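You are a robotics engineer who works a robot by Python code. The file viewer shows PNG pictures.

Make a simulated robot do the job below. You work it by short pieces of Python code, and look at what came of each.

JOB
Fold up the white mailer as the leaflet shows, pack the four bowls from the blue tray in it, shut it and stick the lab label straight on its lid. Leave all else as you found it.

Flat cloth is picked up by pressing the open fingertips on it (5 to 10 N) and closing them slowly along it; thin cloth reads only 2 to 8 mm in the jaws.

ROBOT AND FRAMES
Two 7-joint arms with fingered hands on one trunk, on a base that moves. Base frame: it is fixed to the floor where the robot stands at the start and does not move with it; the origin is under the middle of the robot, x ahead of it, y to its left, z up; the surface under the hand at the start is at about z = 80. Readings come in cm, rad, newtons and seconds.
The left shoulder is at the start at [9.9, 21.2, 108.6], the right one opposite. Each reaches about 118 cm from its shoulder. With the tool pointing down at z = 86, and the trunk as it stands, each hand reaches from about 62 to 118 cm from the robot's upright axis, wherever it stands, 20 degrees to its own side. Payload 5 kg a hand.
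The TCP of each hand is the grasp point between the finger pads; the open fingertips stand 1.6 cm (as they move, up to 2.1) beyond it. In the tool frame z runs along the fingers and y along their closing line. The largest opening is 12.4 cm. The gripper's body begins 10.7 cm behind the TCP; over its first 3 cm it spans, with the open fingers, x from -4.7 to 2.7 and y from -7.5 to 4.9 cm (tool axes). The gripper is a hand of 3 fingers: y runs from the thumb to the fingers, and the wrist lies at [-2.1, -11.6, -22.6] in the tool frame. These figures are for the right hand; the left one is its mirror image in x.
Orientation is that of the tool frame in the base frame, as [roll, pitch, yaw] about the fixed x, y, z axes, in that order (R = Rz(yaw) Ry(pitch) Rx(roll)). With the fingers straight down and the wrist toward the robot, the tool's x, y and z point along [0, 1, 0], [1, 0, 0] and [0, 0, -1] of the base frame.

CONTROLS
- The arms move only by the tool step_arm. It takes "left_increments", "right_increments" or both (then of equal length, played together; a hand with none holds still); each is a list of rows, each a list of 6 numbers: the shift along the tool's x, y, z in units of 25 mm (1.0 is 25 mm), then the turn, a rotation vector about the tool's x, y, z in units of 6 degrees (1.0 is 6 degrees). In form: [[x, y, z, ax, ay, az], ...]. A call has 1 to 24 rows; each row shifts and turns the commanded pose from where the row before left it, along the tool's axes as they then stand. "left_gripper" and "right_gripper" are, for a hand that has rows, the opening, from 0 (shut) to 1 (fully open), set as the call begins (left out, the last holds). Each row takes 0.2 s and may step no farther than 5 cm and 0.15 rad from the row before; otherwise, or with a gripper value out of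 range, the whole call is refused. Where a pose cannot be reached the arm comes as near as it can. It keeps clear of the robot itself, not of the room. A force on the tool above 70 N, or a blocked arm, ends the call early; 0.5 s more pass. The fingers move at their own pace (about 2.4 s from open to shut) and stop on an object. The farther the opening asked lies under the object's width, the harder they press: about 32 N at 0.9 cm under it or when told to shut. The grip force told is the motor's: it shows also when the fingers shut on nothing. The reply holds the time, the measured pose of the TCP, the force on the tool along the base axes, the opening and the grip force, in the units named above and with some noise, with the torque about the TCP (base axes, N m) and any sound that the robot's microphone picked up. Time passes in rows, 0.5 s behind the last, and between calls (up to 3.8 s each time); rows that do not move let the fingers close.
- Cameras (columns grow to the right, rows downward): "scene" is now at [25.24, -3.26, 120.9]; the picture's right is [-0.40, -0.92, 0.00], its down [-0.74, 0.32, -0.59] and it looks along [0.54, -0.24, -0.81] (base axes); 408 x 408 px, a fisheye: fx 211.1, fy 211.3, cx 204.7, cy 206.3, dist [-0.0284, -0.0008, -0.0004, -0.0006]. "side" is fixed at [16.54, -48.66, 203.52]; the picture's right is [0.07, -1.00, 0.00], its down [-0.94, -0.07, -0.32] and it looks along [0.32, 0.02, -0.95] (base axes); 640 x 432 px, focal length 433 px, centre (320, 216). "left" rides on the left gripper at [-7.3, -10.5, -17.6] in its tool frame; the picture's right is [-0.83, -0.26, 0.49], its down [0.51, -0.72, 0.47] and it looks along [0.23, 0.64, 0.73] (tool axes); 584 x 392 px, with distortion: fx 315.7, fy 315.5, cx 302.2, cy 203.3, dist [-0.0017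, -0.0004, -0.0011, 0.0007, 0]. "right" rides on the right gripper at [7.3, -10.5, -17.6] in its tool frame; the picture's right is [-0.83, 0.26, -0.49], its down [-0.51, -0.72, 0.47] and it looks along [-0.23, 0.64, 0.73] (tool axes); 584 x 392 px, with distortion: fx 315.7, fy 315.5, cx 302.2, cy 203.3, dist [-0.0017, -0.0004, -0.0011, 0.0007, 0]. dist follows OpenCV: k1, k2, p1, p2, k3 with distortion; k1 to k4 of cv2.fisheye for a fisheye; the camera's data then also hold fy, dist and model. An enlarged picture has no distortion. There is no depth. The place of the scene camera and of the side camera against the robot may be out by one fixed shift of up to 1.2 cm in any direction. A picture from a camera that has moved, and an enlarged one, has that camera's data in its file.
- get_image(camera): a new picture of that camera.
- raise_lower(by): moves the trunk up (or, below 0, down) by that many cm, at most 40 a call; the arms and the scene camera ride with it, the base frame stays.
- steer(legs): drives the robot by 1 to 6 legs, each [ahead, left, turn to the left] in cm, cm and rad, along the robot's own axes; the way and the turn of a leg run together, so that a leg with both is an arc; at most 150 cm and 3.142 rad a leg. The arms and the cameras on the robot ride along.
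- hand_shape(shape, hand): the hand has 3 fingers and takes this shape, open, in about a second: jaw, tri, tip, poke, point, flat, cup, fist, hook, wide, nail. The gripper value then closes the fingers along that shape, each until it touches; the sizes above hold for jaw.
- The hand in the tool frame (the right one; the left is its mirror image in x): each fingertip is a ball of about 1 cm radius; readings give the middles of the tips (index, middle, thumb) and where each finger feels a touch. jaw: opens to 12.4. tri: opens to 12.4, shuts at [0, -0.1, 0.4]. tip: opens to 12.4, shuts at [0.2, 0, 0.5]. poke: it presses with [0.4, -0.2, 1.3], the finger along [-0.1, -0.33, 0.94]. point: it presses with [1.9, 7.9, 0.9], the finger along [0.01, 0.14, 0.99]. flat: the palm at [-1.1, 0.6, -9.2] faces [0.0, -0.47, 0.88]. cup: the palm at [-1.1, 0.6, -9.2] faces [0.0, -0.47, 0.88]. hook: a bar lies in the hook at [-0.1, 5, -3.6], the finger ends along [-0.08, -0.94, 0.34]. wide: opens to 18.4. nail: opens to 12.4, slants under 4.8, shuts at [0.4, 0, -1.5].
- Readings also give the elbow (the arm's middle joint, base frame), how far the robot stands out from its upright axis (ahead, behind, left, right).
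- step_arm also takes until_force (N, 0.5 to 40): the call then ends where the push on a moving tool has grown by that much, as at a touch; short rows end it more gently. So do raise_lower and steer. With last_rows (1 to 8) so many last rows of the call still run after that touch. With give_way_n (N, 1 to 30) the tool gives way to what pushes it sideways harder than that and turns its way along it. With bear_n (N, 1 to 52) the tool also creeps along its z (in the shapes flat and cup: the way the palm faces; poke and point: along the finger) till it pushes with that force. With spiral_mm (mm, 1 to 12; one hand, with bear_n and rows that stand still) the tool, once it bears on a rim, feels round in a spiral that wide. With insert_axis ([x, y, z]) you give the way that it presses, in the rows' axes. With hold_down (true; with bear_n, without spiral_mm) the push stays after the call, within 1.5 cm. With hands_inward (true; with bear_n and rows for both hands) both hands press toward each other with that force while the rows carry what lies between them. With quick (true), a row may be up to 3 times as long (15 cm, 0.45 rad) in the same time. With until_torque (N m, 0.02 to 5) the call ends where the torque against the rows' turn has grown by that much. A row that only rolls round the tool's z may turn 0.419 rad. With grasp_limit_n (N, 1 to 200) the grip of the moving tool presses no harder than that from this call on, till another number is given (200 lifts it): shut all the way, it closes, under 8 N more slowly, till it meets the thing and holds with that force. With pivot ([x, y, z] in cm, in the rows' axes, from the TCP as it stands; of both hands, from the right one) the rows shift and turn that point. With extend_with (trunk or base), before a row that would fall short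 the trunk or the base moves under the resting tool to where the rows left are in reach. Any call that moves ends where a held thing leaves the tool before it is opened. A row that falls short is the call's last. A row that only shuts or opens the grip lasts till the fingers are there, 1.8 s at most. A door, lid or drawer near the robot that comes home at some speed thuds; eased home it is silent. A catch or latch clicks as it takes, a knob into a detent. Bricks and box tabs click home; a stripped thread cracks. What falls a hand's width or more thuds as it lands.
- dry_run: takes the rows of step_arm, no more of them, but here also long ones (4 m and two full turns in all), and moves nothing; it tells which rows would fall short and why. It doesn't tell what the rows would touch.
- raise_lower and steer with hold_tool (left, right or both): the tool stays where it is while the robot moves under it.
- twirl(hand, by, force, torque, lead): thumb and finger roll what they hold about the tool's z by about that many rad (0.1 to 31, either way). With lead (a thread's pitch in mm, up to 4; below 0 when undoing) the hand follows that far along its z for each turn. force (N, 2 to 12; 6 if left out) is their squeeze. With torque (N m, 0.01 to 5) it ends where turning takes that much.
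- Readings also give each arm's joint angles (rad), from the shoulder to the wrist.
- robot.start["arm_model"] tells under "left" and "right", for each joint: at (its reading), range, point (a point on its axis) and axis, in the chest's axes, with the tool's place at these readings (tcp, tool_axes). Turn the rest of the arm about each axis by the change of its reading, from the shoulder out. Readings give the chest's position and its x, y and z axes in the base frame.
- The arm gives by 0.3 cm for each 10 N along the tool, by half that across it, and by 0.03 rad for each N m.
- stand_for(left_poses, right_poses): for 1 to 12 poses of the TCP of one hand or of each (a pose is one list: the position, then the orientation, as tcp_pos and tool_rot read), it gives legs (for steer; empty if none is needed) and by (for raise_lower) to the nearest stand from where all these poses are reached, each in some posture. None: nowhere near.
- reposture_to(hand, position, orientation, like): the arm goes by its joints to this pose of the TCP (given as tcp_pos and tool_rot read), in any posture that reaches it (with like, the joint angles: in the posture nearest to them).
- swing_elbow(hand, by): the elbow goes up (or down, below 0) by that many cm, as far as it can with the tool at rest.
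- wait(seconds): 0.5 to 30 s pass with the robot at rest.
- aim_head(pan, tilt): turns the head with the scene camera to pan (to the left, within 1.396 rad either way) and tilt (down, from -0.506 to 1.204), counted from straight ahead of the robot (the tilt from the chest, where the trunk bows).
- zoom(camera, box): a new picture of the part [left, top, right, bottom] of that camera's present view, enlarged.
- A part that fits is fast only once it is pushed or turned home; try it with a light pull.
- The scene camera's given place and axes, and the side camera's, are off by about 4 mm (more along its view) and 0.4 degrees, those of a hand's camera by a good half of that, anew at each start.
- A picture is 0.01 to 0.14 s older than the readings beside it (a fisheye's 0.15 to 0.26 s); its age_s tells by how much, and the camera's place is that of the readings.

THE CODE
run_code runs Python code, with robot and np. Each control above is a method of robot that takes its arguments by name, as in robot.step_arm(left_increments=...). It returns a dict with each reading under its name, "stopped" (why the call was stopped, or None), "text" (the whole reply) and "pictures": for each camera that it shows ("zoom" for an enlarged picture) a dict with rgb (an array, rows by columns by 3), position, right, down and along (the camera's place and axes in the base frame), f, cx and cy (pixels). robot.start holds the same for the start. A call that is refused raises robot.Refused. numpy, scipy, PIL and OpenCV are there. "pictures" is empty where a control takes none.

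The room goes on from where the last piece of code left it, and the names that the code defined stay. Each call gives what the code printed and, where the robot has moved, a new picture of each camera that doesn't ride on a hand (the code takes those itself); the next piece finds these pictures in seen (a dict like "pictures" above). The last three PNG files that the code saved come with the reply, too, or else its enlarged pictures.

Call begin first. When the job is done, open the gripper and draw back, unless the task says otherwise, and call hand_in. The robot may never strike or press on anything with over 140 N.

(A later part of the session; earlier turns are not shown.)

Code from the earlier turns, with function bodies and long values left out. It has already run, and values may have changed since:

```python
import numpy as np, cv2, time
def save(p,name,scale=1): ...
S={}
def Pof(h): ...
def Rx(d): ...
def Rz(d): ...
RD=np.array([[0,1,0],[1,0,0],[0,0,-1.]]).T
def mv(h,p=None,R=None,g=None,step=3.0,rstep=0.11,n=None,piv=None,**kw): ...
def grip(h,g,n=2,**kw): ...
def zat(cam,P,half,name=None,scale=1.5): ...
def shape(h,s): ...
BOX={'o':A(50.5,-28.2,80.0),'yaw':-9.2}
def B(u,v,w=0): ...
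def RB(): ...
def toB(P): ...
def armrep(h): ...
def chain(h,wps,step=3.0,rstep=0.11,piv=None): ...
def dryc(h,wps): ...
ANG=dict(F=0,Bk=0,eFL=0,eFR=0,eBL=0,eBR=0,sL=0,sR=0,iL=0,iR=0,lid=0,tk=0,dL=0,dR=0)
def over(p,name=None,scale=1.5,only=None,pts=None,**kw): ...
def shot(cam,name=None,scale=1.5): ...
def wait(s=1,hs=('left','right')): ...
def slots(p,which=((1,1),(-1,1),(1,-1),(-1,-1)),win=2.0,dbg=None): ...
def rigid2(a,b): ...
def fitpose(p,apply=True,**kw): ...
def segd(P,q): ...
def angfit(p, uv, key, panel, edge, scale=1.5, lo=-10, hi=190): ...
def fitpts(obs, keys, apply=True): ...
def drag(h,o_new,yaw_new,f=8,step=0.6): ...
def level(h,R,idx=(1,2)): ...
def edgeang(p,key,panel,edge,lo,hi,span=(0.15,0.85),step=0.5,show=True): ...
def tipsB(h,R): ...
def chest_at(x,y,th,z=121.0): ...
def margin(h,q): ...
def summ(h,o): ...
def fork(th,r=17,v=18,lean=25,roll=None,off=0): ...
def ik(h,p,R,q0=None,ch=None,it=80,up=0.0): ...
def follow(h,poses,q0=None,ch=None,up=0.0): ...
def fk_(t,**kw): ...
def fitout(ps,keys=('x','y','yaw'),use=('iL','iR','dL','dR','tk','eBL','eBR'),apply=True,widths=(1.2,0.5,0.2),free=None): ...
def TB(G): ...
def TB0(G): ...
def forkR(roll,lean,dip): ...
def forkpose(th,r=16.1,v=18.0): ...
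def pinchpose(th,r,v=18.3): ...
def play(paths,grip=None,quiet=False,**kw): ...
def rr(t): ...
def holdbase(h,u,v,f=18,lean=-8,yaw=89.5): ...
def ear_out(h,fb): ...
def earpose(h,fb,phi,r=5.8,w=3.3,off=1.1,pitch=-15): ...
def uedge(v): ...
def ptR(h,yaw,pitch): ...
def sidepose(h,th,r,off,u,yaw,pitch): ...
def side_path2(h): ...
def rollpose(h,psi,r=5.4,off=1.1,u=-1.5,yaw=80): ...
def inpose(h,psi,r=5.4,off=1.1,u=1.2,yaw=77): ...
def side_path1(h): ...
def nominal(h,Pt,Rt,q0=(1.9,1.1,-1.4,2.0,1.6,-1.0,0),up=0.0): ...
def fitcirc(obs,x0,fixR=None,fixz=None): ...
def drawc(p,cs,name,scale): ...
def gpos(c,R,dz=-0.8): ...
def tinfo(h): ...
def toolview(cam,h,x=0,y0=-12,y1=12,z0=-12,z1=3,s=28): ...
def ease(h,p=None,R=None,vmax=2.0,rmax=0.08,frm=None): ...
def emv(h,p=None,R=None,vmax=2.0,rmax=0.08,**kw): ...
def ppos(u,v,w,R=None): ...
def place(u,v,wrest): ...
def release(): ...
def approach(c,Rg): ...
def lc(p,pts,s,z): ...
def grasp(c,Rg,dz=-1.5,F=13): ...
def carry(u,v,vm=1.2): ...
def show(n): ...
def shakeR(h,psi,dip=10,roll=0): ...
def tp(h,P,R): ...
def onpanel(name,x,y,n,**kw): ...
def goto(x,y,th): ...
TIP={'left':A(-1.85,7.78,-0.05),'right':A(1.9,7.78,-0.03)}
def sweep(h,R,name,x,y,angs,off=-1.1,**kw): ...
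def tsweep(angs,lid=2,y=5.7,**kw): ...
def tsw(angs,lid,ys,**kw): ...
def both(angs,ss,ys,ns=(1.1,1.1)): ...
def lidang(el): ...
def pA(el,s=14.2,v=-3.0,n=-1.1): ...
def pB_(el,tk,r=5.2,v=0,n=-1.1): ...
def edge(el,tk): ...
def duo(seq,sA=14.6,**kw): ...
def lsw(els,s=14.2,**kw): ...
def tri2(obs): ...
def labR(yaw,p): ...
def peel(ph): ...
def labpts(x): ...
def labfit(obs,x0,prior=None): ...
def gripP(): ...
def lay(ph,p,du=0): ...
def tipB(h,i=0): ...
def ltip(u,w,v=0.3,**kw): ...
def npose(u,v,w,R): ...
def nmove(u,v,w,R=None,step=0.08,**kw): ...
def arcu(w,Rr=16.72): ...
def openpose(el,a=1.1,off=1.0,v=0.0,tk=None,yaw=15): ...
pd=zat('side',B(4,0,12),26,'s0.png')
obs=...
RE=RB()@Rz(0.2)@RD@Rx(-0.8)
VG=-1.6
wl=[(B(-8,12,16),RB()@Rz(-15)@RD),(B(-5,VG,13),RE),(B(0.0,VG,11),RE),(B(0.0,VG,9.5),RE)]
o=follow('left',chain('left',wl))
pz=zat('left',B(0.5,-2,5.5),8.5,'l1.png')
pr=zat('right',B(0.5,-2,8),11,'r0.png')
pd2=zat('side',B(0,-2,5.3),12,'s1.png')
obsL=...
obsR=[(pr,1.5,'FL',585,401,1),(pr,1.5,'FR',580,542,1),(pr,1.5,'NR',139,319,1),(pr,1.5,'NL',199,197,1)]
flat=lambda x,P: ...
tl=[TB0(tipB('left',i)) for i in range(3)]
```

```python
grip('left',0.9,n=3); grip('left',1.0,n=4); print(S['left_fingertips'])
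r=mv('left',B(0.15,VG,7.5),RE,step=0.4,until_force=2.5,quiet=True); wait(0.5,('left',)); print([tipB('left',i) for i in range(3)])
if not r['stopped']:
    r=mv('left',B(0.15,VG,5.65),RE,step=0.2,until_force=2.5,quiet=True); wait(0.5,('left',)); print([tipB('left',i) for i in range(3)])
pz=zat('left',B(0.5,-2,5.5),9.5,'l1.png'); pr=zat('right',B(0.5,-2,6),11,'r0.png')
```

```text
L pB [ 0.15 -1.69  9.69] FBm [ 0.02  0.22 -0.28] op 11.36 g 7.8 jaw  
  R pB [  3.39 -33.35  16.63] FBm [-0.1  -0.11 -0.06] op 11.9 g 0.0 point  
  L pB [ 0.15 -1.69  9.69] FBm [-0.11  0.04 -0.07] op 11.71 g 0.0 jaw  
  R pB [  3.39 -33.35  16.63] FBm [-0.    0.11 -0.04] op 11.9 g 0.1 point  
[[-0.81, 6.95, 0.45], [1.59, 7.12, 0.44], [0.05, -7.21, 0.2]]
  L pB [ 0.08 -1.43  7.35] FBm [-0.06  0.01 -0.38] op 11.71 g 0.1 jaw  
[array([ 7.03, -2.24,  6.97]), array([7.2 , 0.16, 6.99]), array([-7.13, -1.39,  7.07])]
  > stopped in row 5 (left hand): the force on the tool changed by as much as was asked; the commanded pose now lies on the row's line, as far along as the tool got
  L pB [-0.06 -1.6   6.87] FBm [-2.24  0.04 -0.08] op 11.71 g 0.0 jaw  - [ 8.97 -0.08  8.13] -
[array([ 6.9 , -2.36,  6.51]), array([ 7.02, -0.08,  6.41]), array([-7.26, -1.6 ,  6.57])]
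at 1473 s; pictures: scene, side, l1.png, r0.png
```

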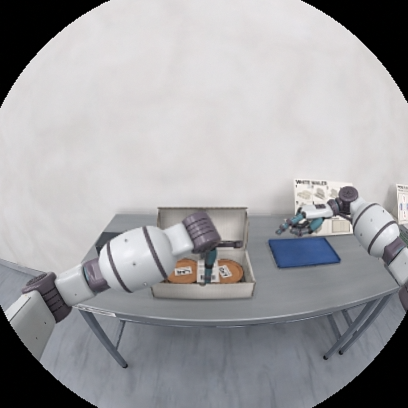

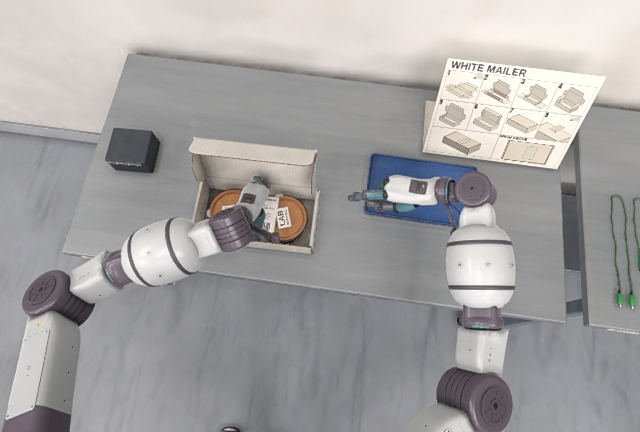

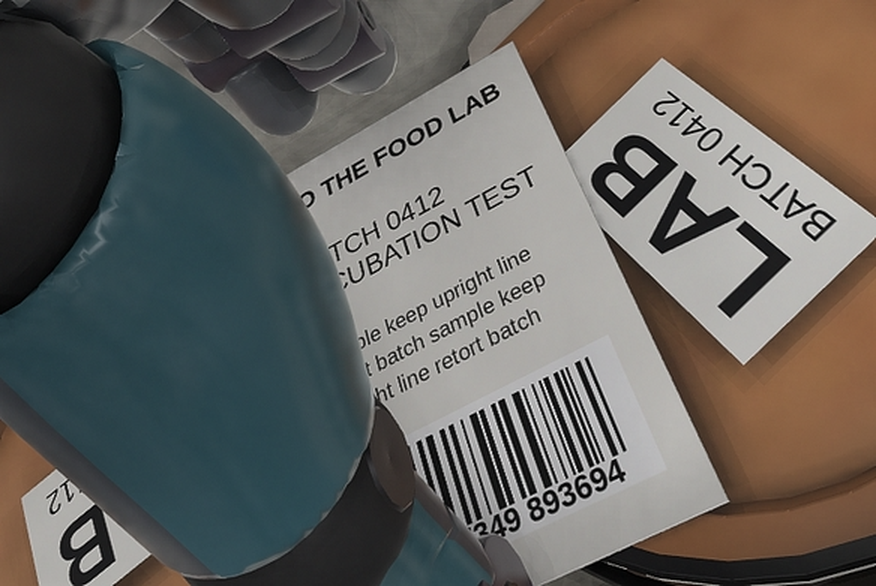

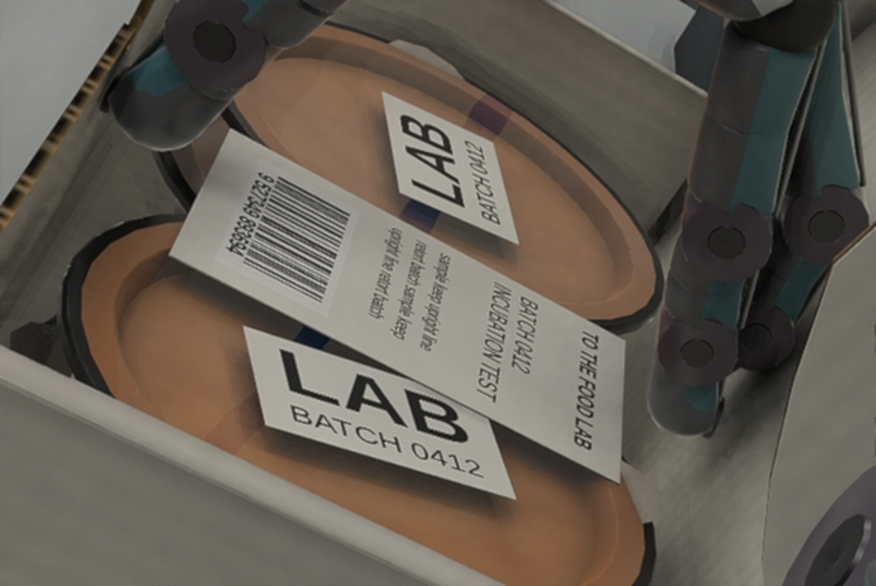

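```python
r=mv('left',B(0.08,VG,5.65),RE,step=0.2,until_force=4,quiet=True); wait(0.5,('left',)); print([tipB('left',i) for i in range(3)])
pr=zat('right',B(0.5,-2,6),11,'r1.png')
if toB(Pof('left'))[2]<5.95:
    grip('left',0.84,n=8,grasp_limit_n=3); tinfo('left'); print([tipB('left',i) for i in range(3)])
pz=zat('left',B(0.5,-2,5.5),9.5,'l1.png'); pr=zat('right',B(0.5,-2,6),11,'r0.png')
```

```text
> stopped in row 4 (left hand): the force on the tool changed by as much as was asked; the commanded pose now lies on the row's line, as far along as the tool got
  L pB [ 0.12 -1.42  6.72] FBm [-3.03 -0.06  0.97] op 11.7 g 0.1 jaw  - [9.19 0.28 8.08] -
[array([ 7.08, -2.19,  6.39]), array([7.36, 0.25, 6.34]), array([-7.09, -1.42,  6.39])]
at 1477 s; pictures: scene, side, r1.png, l1.png, r0.png
```

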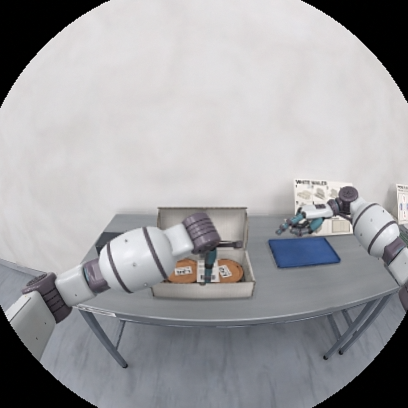

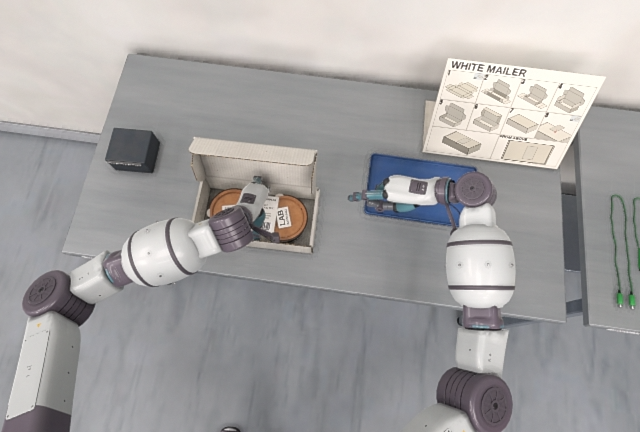

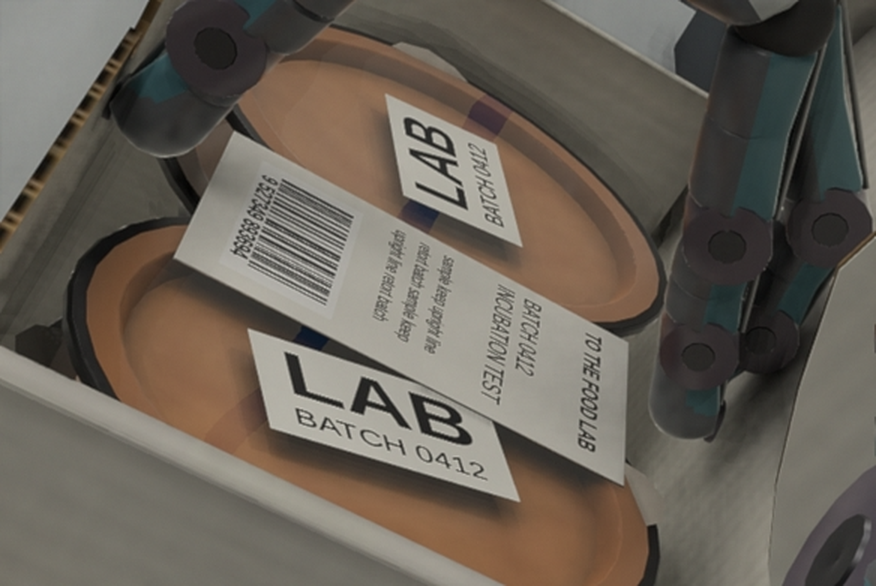

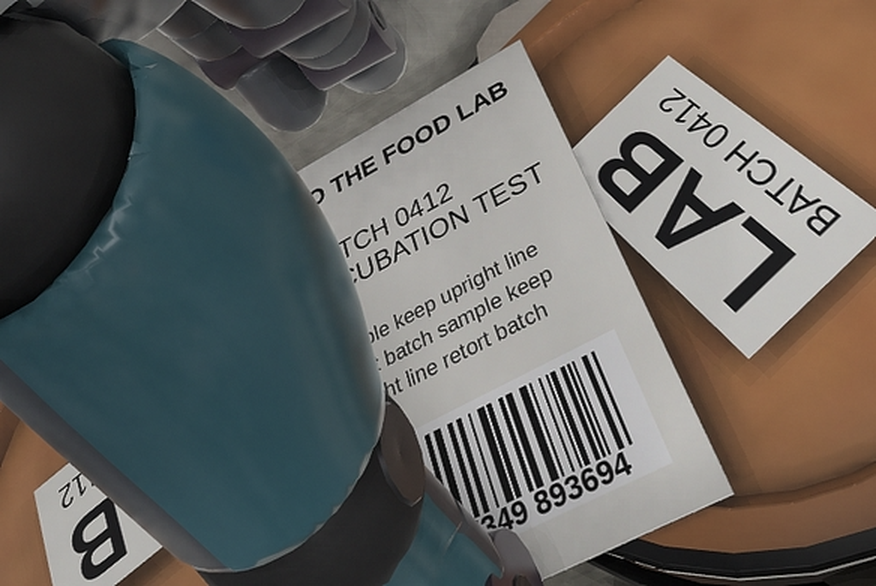

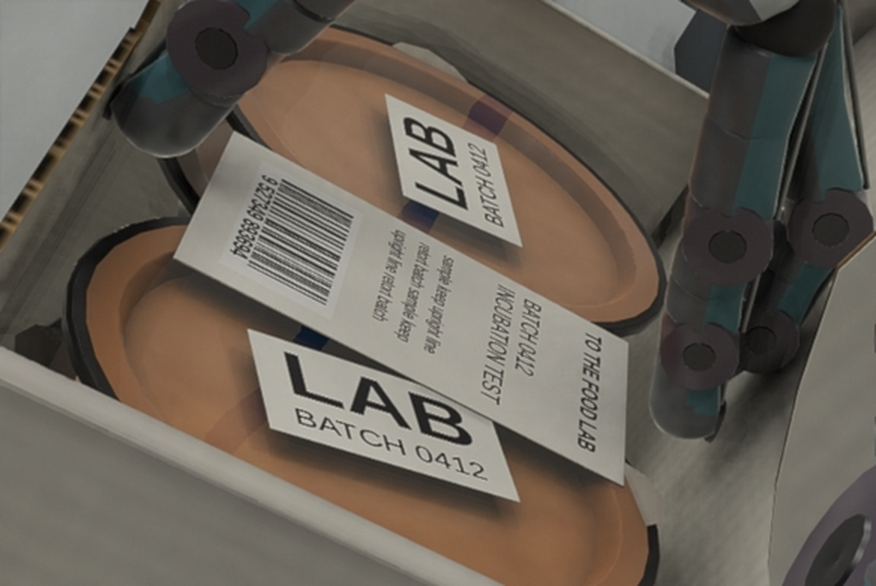

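```python
r=mv('left',B(0.1,VG,5.65),RE,step=0.12,until_force=9,quiet=True); wait(0.5,('left',)); print([tipB('left',i) for i in range(3)])
pr=zat('right',B(0.5,-2,6),11,'r1.png')
if toB(Pof('left'))[2]<5.95:
    grip('left',0.84,n=8,grasp_limit_n=3); tinfo('left'); print([tipB('left',i) for i in range(3)])
pz=zat('left',B(0.5,-2,5.5),9.5,'l1.png'); pr=zat('right',B(0.5,-2,6),11,'r0.png')
```

```text
L pB [ 0.04 -1.68  5.88] FBm [-4.11  0.78  2.44] op 11.78 g 0.1 jaw  - [ 8.99 -0.2   7.33] [-8.25 -2.24  4.66]
[array([ 7.  , -2.42,  5.58]), array([ 7.13, -0.06,  5.55]), array([-7.17, -1.7 ,  5.52])]
  L pB [ 0.22 -1.63  5.75] FBm [-0.44 -0.01  1.15] op 11.39 g 2.8 jaw  [ 5.82 -2.51  5.36] [ 5.93 -0.01  5.37] [-5.55 -1.72  5.34]
  R pB [  3.43 -33.26  16.47] FBm [ 0.    0.15 -0.13] op 11.9 g 0.0 point  
  touch(tool) [[-0.91, 5.59, 0.49], [1.59, 5.71, 0.48], [-0.06, -5.77, 0.31]] tips [[-0.91, 6.48, 0.59], [1.52, 6.52, 0.53], [0.06, -6.68, 0.29]]
[array([ 6.71, -2.51,  5.27]), array([ 6.74, -0.08,  5.34]), array([-6.46, -1.6 ,  5.34])]
at 1484 s; pictures: scene, side, r1.png, l1.png, r0.png
```

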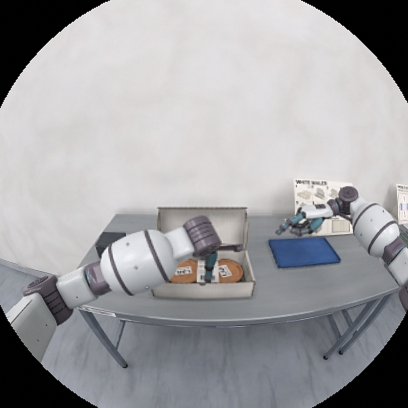

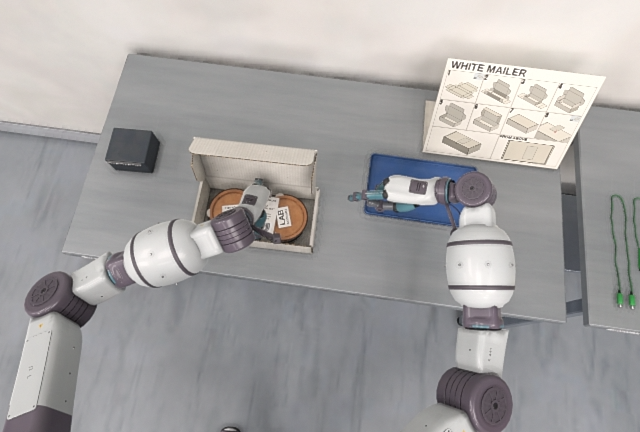

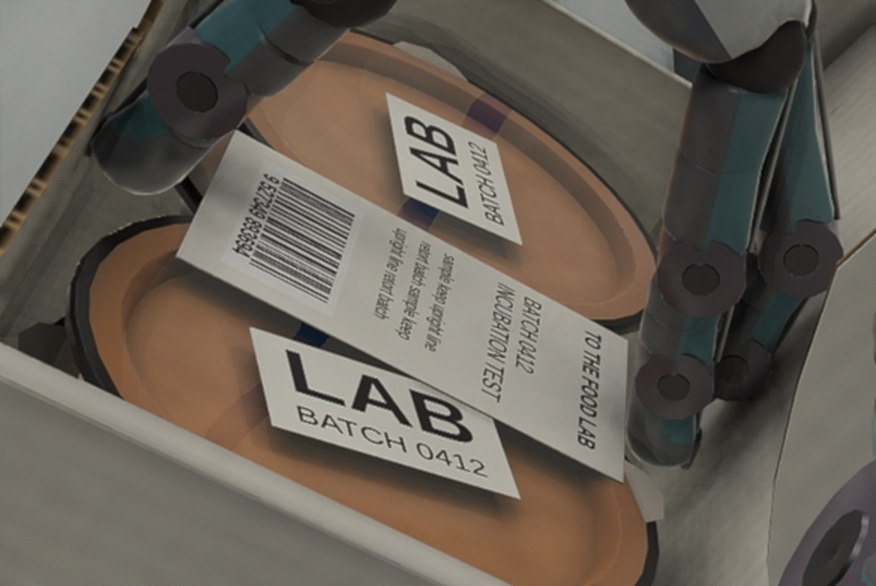

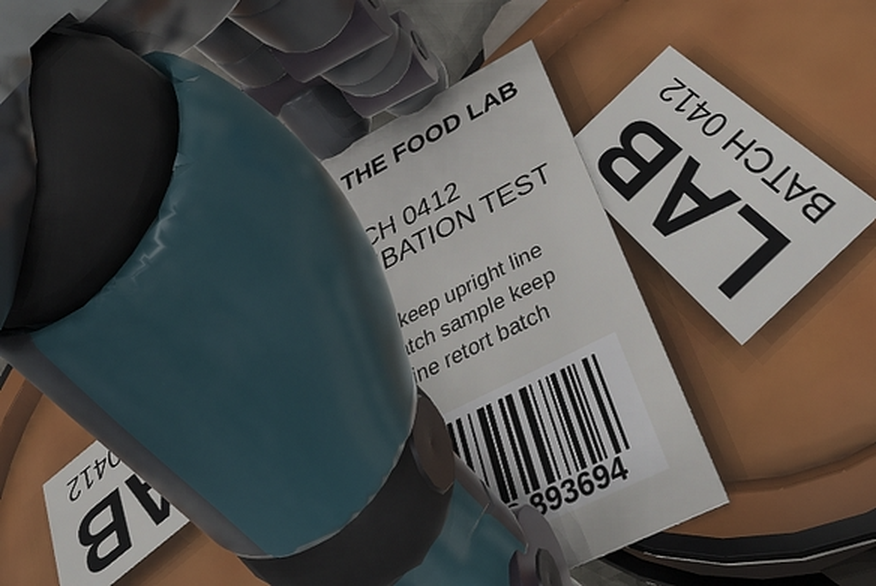

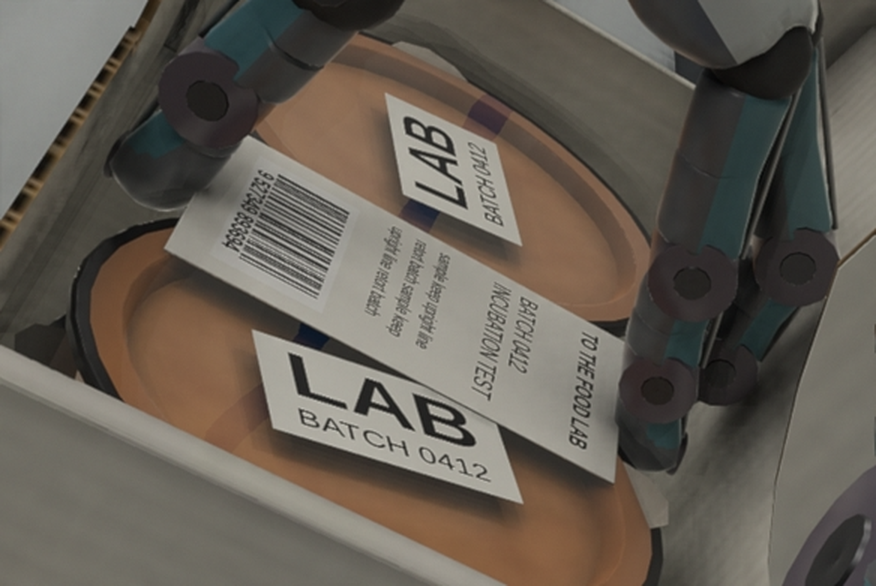

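```python
r=mv('left',B(0.1,VG,6.3),RE,step=0.12,until_force=3,quiet=True); wait(0.5,('left',)); tinfo('left')
if not r['stopped'] and S.get('left_touch') and all(t is not None for t in S['left_touch']):
    r=emv('left',B(-0.1,VG,10.5),RE,vmax=0.5,until_force=3,quiet=True); wait(0.5,('left',)); tinfo('left')
pz=zat('left',B(0.5,-2,9),9.5,'l1.png'); pr=zat('right',B(0.5,-2,8),11,'r0.png')
```

```text
L pB [-0.05 -1.62  6.24] FBm [0.28 0.18 1.87] op 11.32 g 2.9 jaw  [ 5.65 -2.43  5.3 ] [ 5.67 -0.05  5.31] [-5.86 -1.74  5.24]
  touch(tool) [[-0.81, 5.69, 1.0], [1.57, 5.72, 0.99], [-0.11, -5.82, 0.94]] tips [[-0.86, 6.32, 0.6], [1.52, 6.31, 0.47], [-0.09, -6.44, 0.32]]
  > stopped in row 6 (left hand): the held thing left the tool; the commanded pose is now the measured one
  L pB [-0.04 -1.71  6.93] FBm [ 0.05 -0.25  0.01] op 10.81 g 0.0 jaw  
  touch(tool) None tips [[-0.79, 6.37, 0.55], [1.47, 6.15, 0.48], [0.04, -6.09, 0.4]]
at 1488 s; pictures: scene, side, l1.png, r0.png
```

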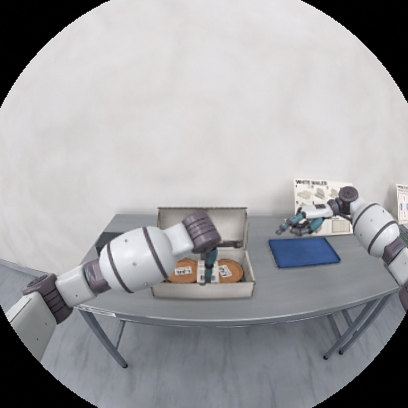

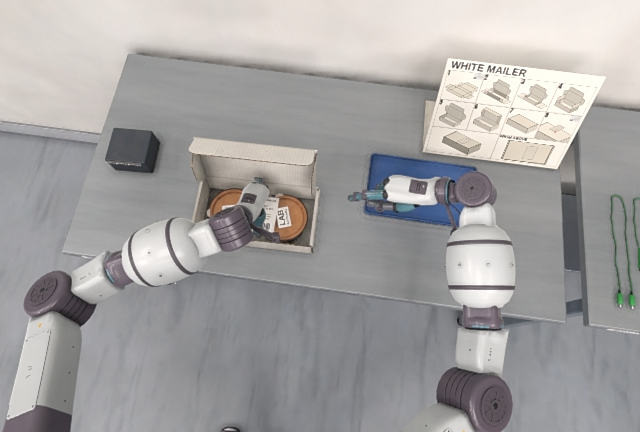

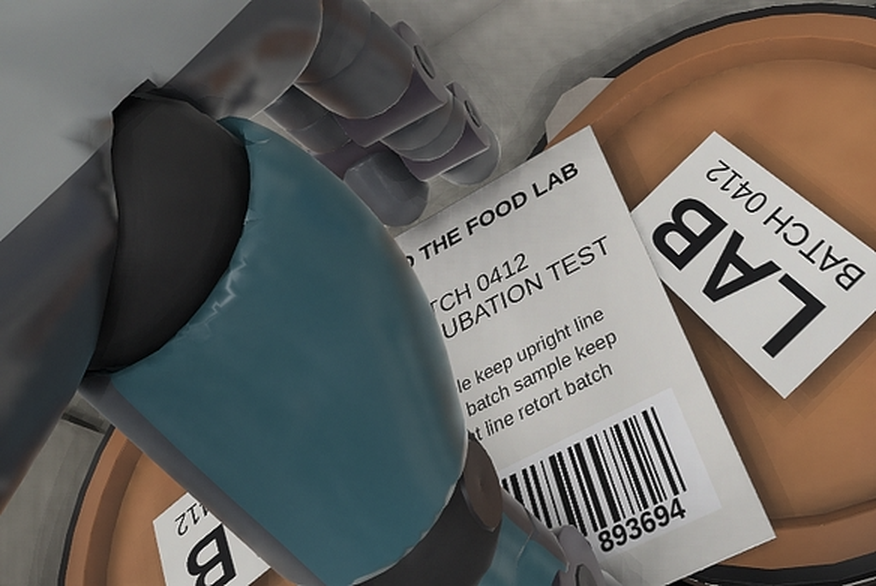

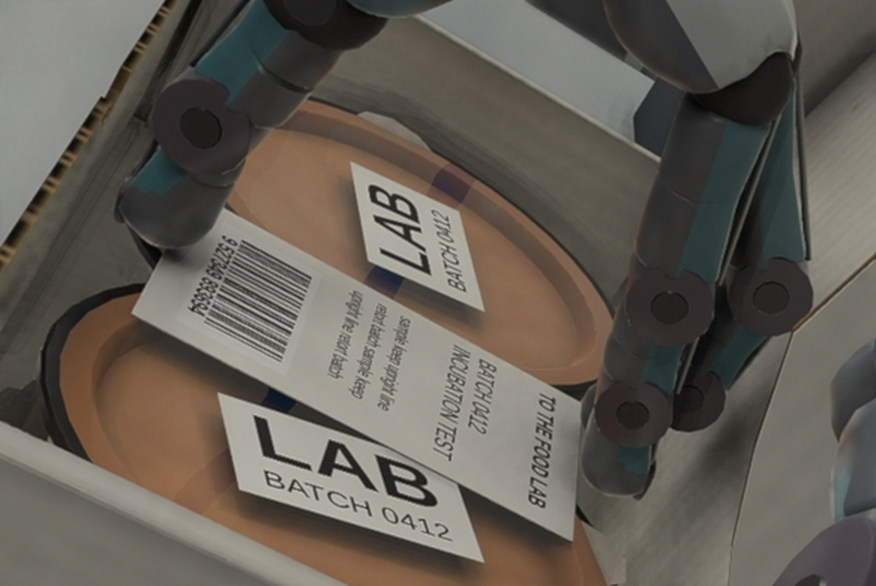

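```python
r=mv('left',B(-0.2,VG,10.5),RE,step=0.6,quiet=True)
LS=RB()@Rz(-25)@RD@Rx(-15)
r=play({'left':chain('left',[(B(-6,VG,13),RE),(B(-9,16,16),LS)],step=2)},grip={'left':0.45},quiet=True); armrep('left')
ps=zat('side',B(0,0,6),21); pd2=zat('side',B(0,-2,5.3),12,'s1.png'); save(ps['rgb'],'s0.png')
RK=ptR('right',95,2)
wr=[(tp('right',B(-8,-22,16),RK),RK),(tp('right',B(-7,-2,13),RK),RK),(tp('right',B(-7,-2,5.3),RK),RK),(tp('right',B(-3.6,-0.4,5.3),RK),RK)]
print(dryc('right',wr))
```

```text
left q [ 1.5   1.04 -0.99  2.2   0.81 -1.05  0.72] elbow [  9.12  35.08 106.54] wrist [ 31.99  -1.93 114.95] fk err [-0.05 -0.03  0.05]
every row is in reach
right fingertips at the last pose, as now bent (base frame): [[50.9, -28.5, 85.5], [54.6, -36.7, 92.7], [50.7, -32.4, 88.9]]
at 1493 s; pictures: scene, side, s1.png, s0.png
```

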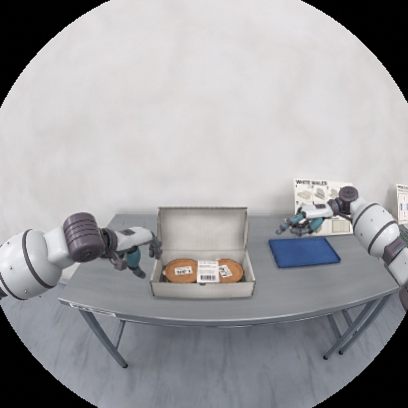

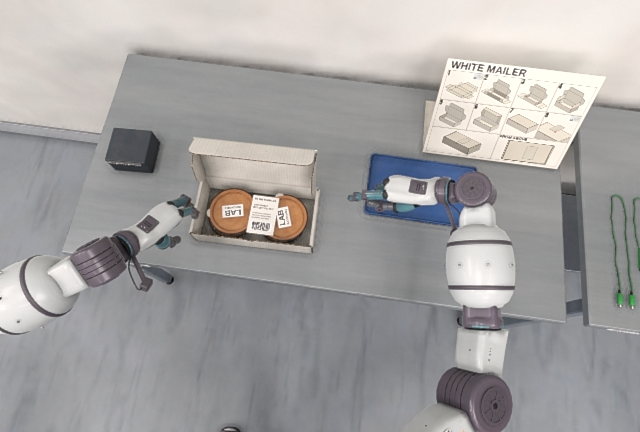

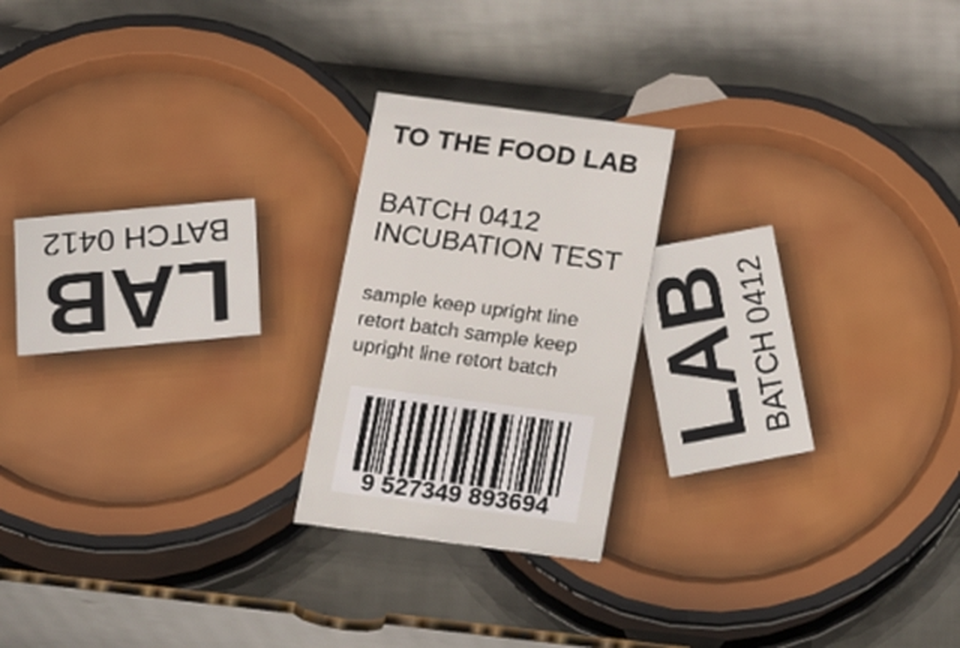

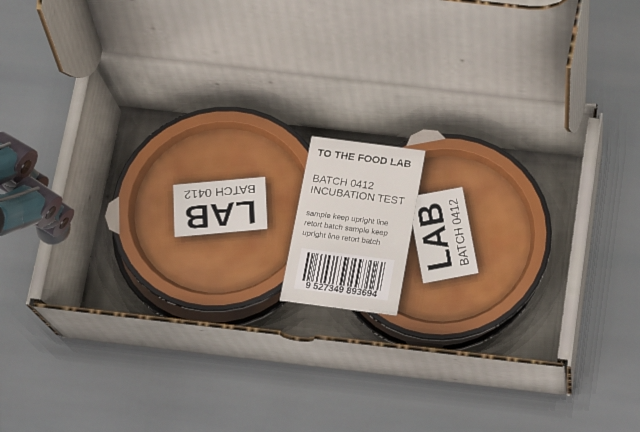

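```python
import inspect
print(BOX,ANG)
print(toB(Pof('left')),toB(Pof('right')))
p1=zat('side',B(0,0,6),70,'a1.png')
p2=shot('right','a2.png')
p3=shot('left','a3.png')
```

```text
{'o': array([ 54.59, -28.03,  80.2 ]), 'yaw': np.float64(-2.5541401518957523), 'tilt': 0, 'ue': -3.3} {'F': np.float64(90.7345124311558), 'Bk': np.float64(84.90144650382071), 'eFL': 92, 'eFR': 92, 'eBL': 91, 'eBR': 91, 'sL': 90, 'sR': 90, 'iL': 180, 'iR': 180, 'lid': np.float64(-8.186469679169546), 'tk': np.float64(72.01532725883698), 'dL': np.float64(95.84072417353624), 'dR': np.float64(92.27983321868581)}
[-9.08 16.1  15.91] [  3.45 -33.28  16.44]
at 1493 s; pictures: a1.png, a2.png, a3.png
```

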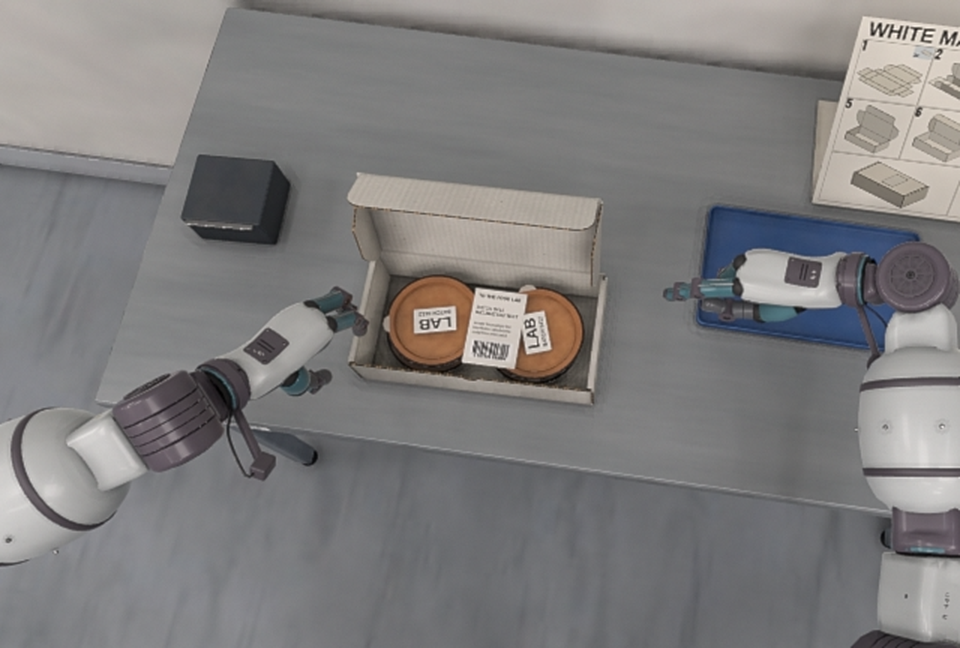

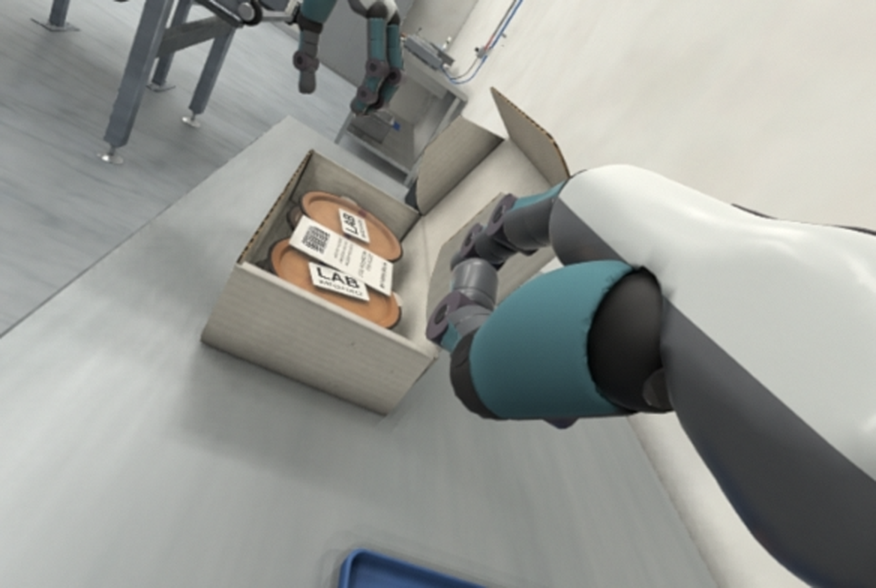

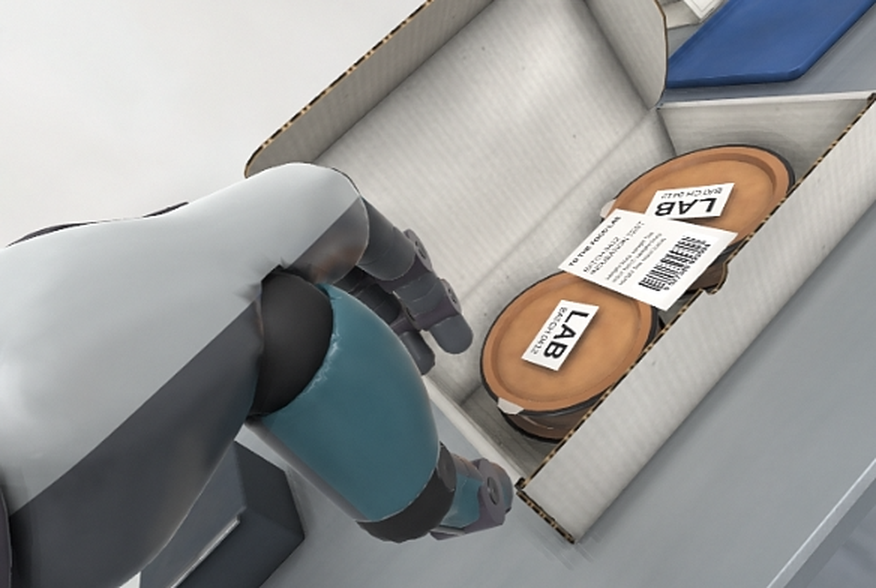

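```python
print(len(wr)); 
for w_ in wr: print(type(w_), [np.round(toB(w_[0]),2)], np.round(w_[1],2).tolist() if len(w_)>1 else None)
print(np.round(RK,2))
print(TIP)
print(tipB('right'))
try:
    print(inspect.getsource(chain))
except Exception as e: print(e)
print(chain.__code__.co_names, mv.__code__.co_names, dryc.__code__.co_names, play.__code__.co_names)
print(dryc('right',wr))
```

```text
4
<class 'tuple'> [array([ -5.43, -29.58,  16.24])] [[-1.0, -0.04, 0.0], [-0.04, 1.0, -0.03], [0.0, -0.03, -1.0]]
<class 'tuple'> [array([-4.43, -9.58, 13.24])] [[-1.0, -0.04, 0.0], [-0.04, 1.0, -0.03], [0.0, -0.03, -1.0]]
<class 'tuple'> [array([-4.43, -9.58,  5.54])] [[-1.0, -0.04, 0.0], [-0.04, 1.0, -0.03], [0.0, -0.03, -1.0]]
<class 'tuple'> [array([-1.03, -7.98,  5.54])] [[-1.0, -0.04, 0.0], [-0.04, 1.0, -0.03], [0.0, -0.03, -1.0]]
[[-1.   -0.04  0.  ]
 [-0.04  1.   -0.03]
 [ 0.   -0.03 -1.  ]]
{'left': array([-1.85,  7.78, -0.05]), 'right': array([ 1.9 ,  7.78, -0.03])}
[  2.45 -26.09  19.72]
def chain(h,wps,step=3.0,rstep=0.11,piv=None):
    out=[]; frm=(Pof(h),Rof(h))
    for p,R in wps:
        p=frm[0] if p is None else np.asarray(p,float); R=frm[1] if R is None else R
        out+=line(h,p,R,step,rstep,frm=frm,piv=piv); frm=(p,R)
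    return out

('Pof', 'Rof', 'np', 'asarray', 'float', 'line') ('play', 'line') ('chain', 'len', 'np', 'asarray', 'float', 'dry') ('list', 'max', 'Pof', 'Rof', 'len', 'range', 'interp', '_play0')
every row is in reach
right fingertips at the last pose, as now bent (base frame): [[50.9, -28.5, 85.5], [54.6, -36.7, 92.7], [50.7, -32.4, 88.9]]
at 1493 s; pictures: scene, side
```

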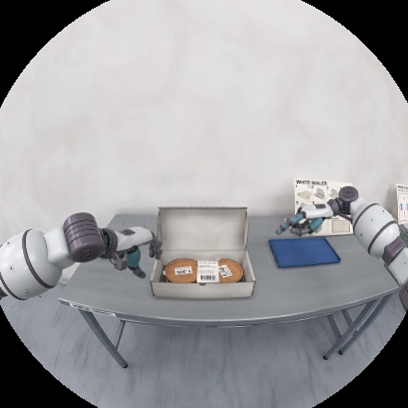

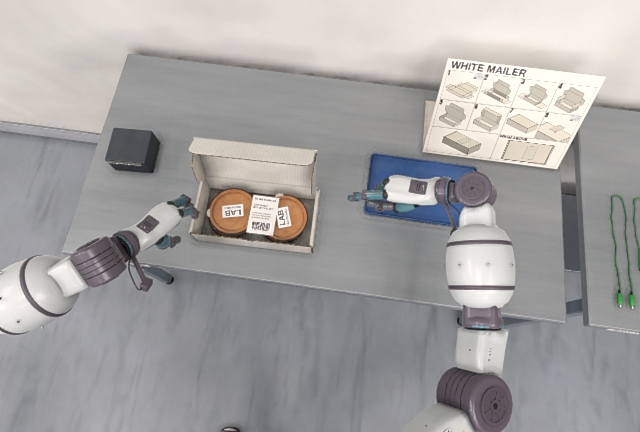

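```python
ANG['lid']=-8.2
r=play({'right':chain('right',wr[:2])}); print(r['stopped']); print(tipB('right'))
pz=zat('side',B(0,0,6),32); over(pz,'a1.png',only=['F','sL','sR','Bk'])
pl=shot('left'); over(pl,'a2.png',only=['F','sL','sR','Bk'])
pr=shot('right'); over(pr,'a3.png',only=['F','sL','sR','Bk'])
```

```text
L pB [-9.04 16.16 15.93] FB [ 0.07  0.7  -0.2 ] op 5.49 g 0.1 jaw  
  R pB [-4.34 -9.68 13.31] FB [-0.17 -0.61  1.2 ] op 11.9 g 0.1 point  
None
[-7.01 -2.18 13.  ]
at 1496 s; pictures: scene, side, a1.png, a2.png, a3.png
```

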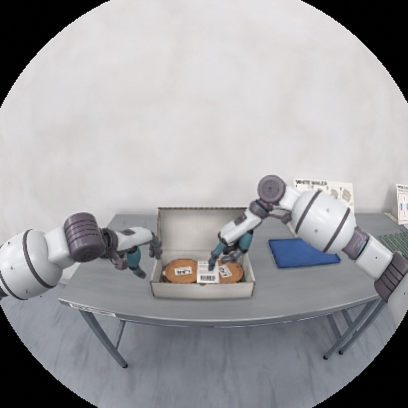

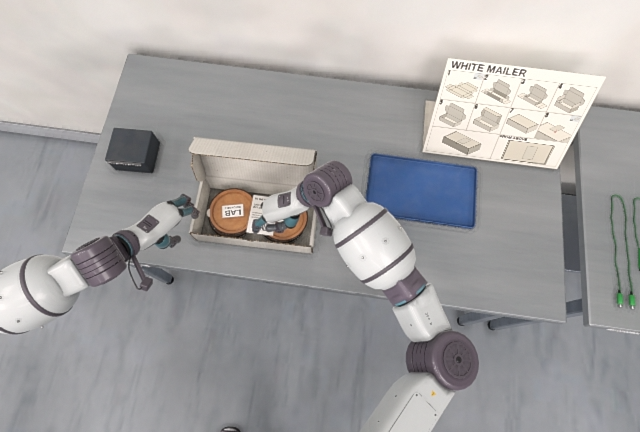

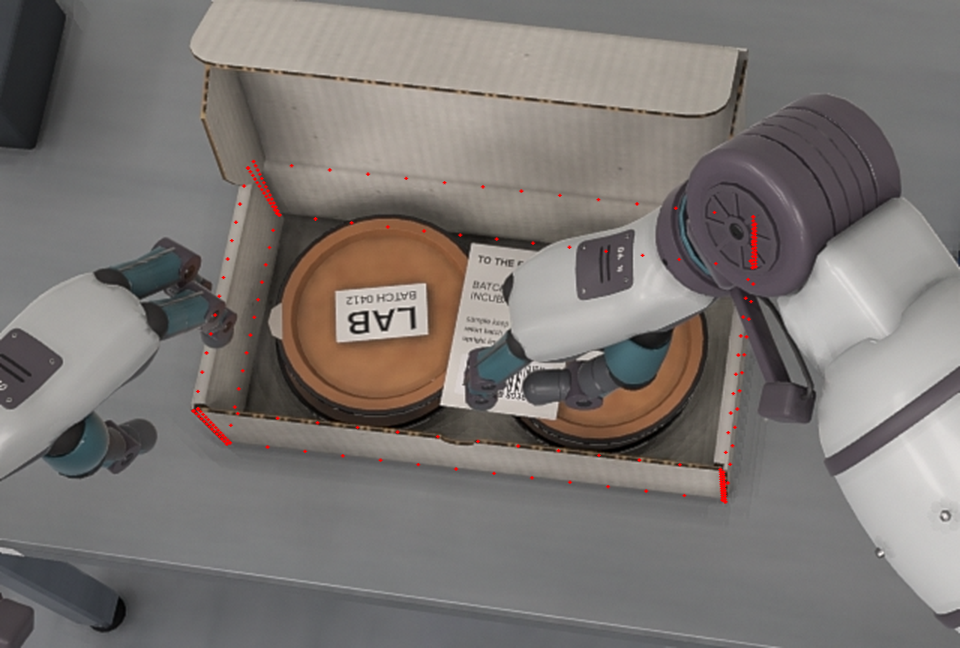

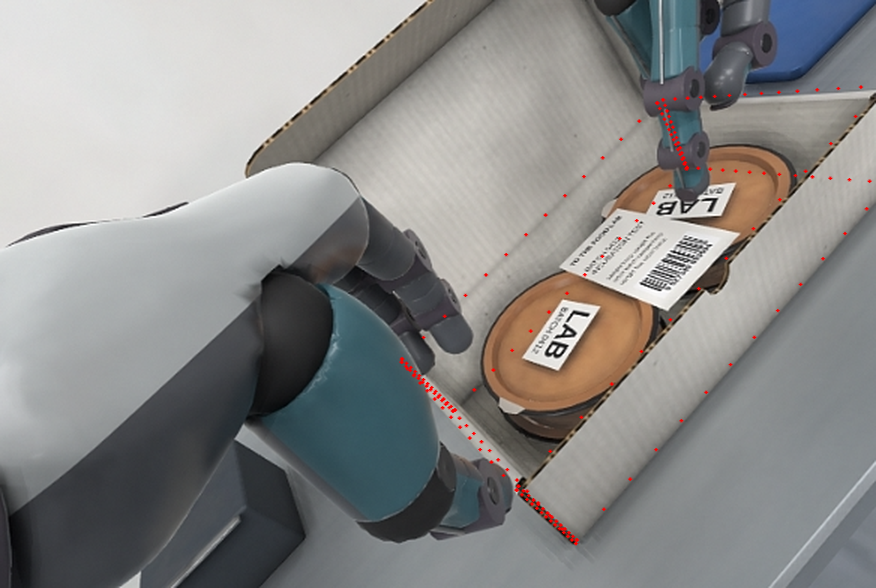

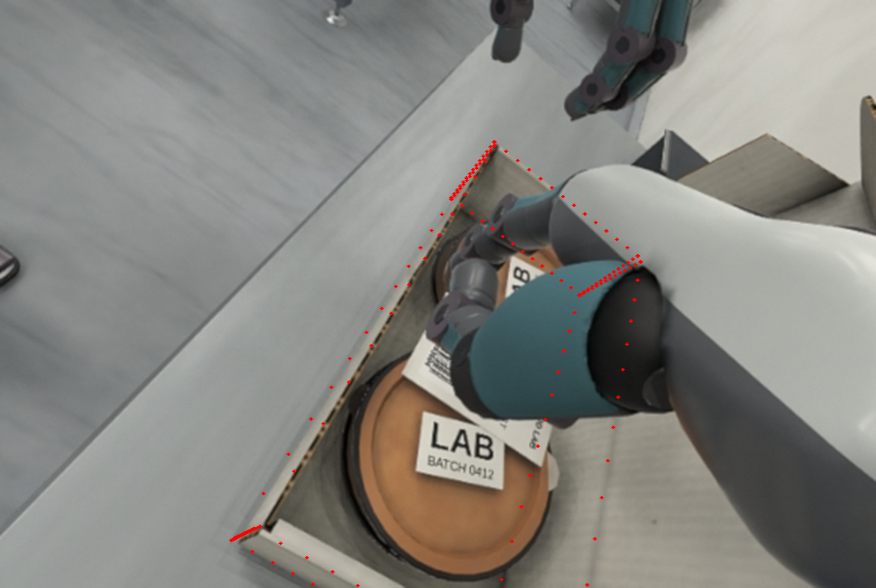

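```python
r=mv('right',tp('right',B(-6.95,-1.7,8.5),RK),RK,step=2.0); print(tipB('right'))
r=mv('right',tp('right',B(-6.95,-1.7,5.3),RK),RK,step=0.5,until_force=2.5); print(r['stopped'],tipB('right'))
pl=zat('left',B(-4,-2,6),90,'a2.png')
pz=zat('side',B(0,0,6),32,'a1.png')
```

```text
L pB [-9.05 16.12 15.96] FB [-0.26 -0.91  0.9 ] op 5.49 g 0.0 jaw  
  R pB [-4.49 -9.17  8.57] FB [-0.32  0.49 -2.1 ] op 11.9 g 0.1 point  
[-7.16 -1.66  8.33]
  L pB [-9.05 16.12 15.96] FB [-0.03  0.7   1.  ] op 5.49 g 0.0 jaw  
  R pB [-4.35 -9.33  5.8 ] FB [ 0.14 -0.89  1.1 ] op 11.9 g 0.0 point  
None [-7.03 -1.83  5.56]
at 1499 s; pictures: scene, side, a2.png, a1.png
```

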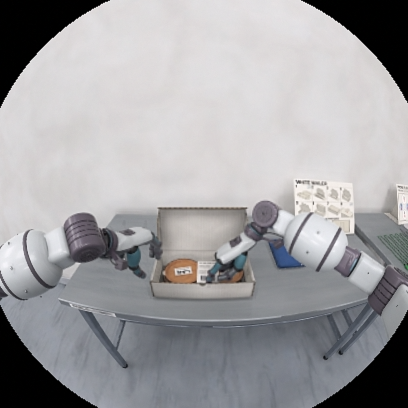

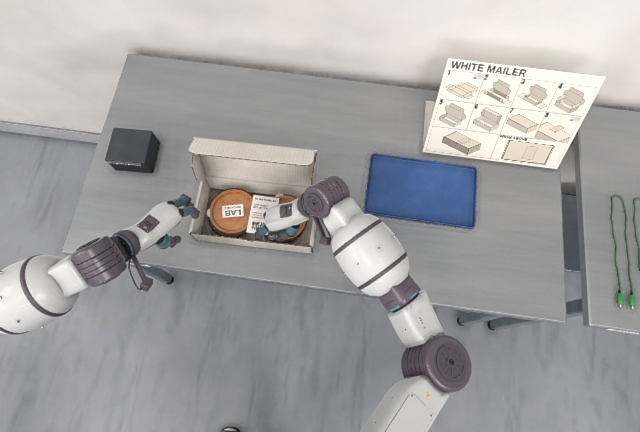

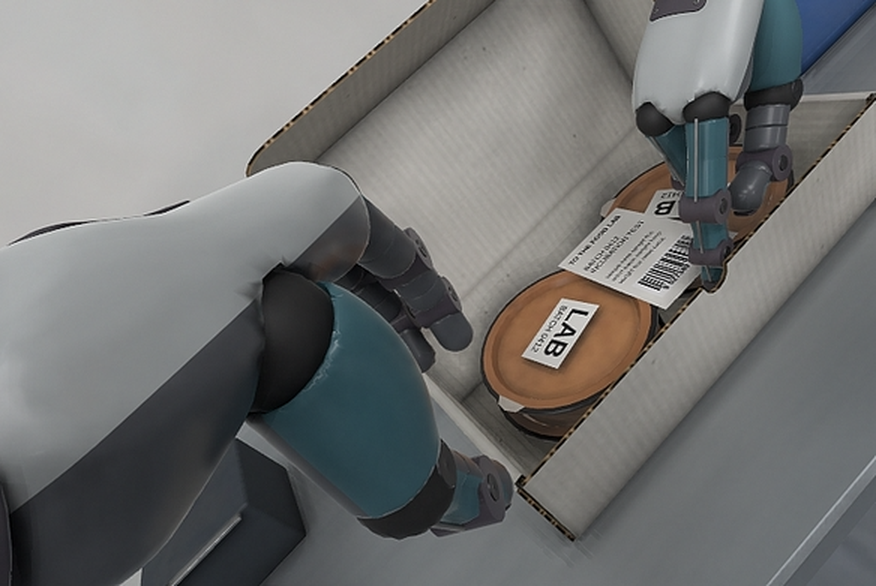

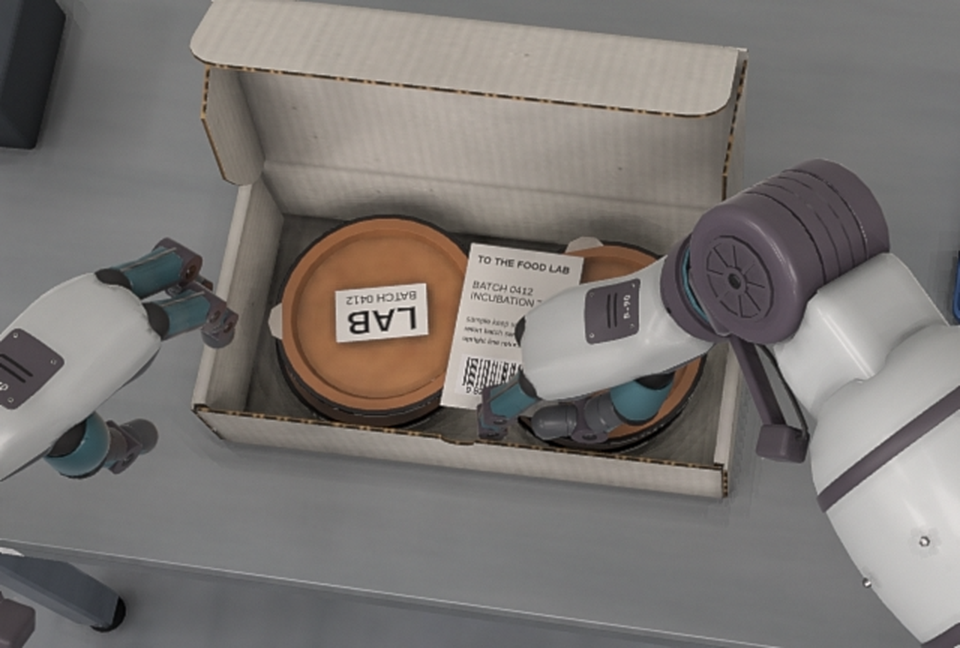

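```python
r=mv('right',tp('right',B(-6.95,-1.6,5.0),RK),RK,step=0.3); print(tipB('right'))
r=play({'right':chain('right',[(tp('right',B(-5.4,-1.4,5.0),RK),RK)],step=0.25)},until_force=3); print(r['stopped'],tipB('right'))
pl=shot('left','a2.png')
pz=zat('side',B(0,0,6),32,'a1.png')
```

```text
L pB [-9.06 16.12 15.96] FB [ 0.51 -0.18 -0.7 ] op 5.49 g 0.0 jaw  
  R pB [-4.29 -9.32  5.19] FB [-0.21  0.29 -0.5 ] op 11.9 g 0.0 point  
[-6.97 -1.82  4.95]
  L pB [-9.04 16.12 15.95] FB [0.17 0.61 0.6 ] op 5.49 g 0.1 jaw  
  R pB [-2.97 -8.82  5.13] FB [-1.01  0.16  0.2 ] op 11.9 g 0.1 point  [-4.61 -1.32  5.3 ] - -
None [-5.47 -1.22  4.84]
at 1502 s; pictures: scene, side, a2.png, a1.png
```

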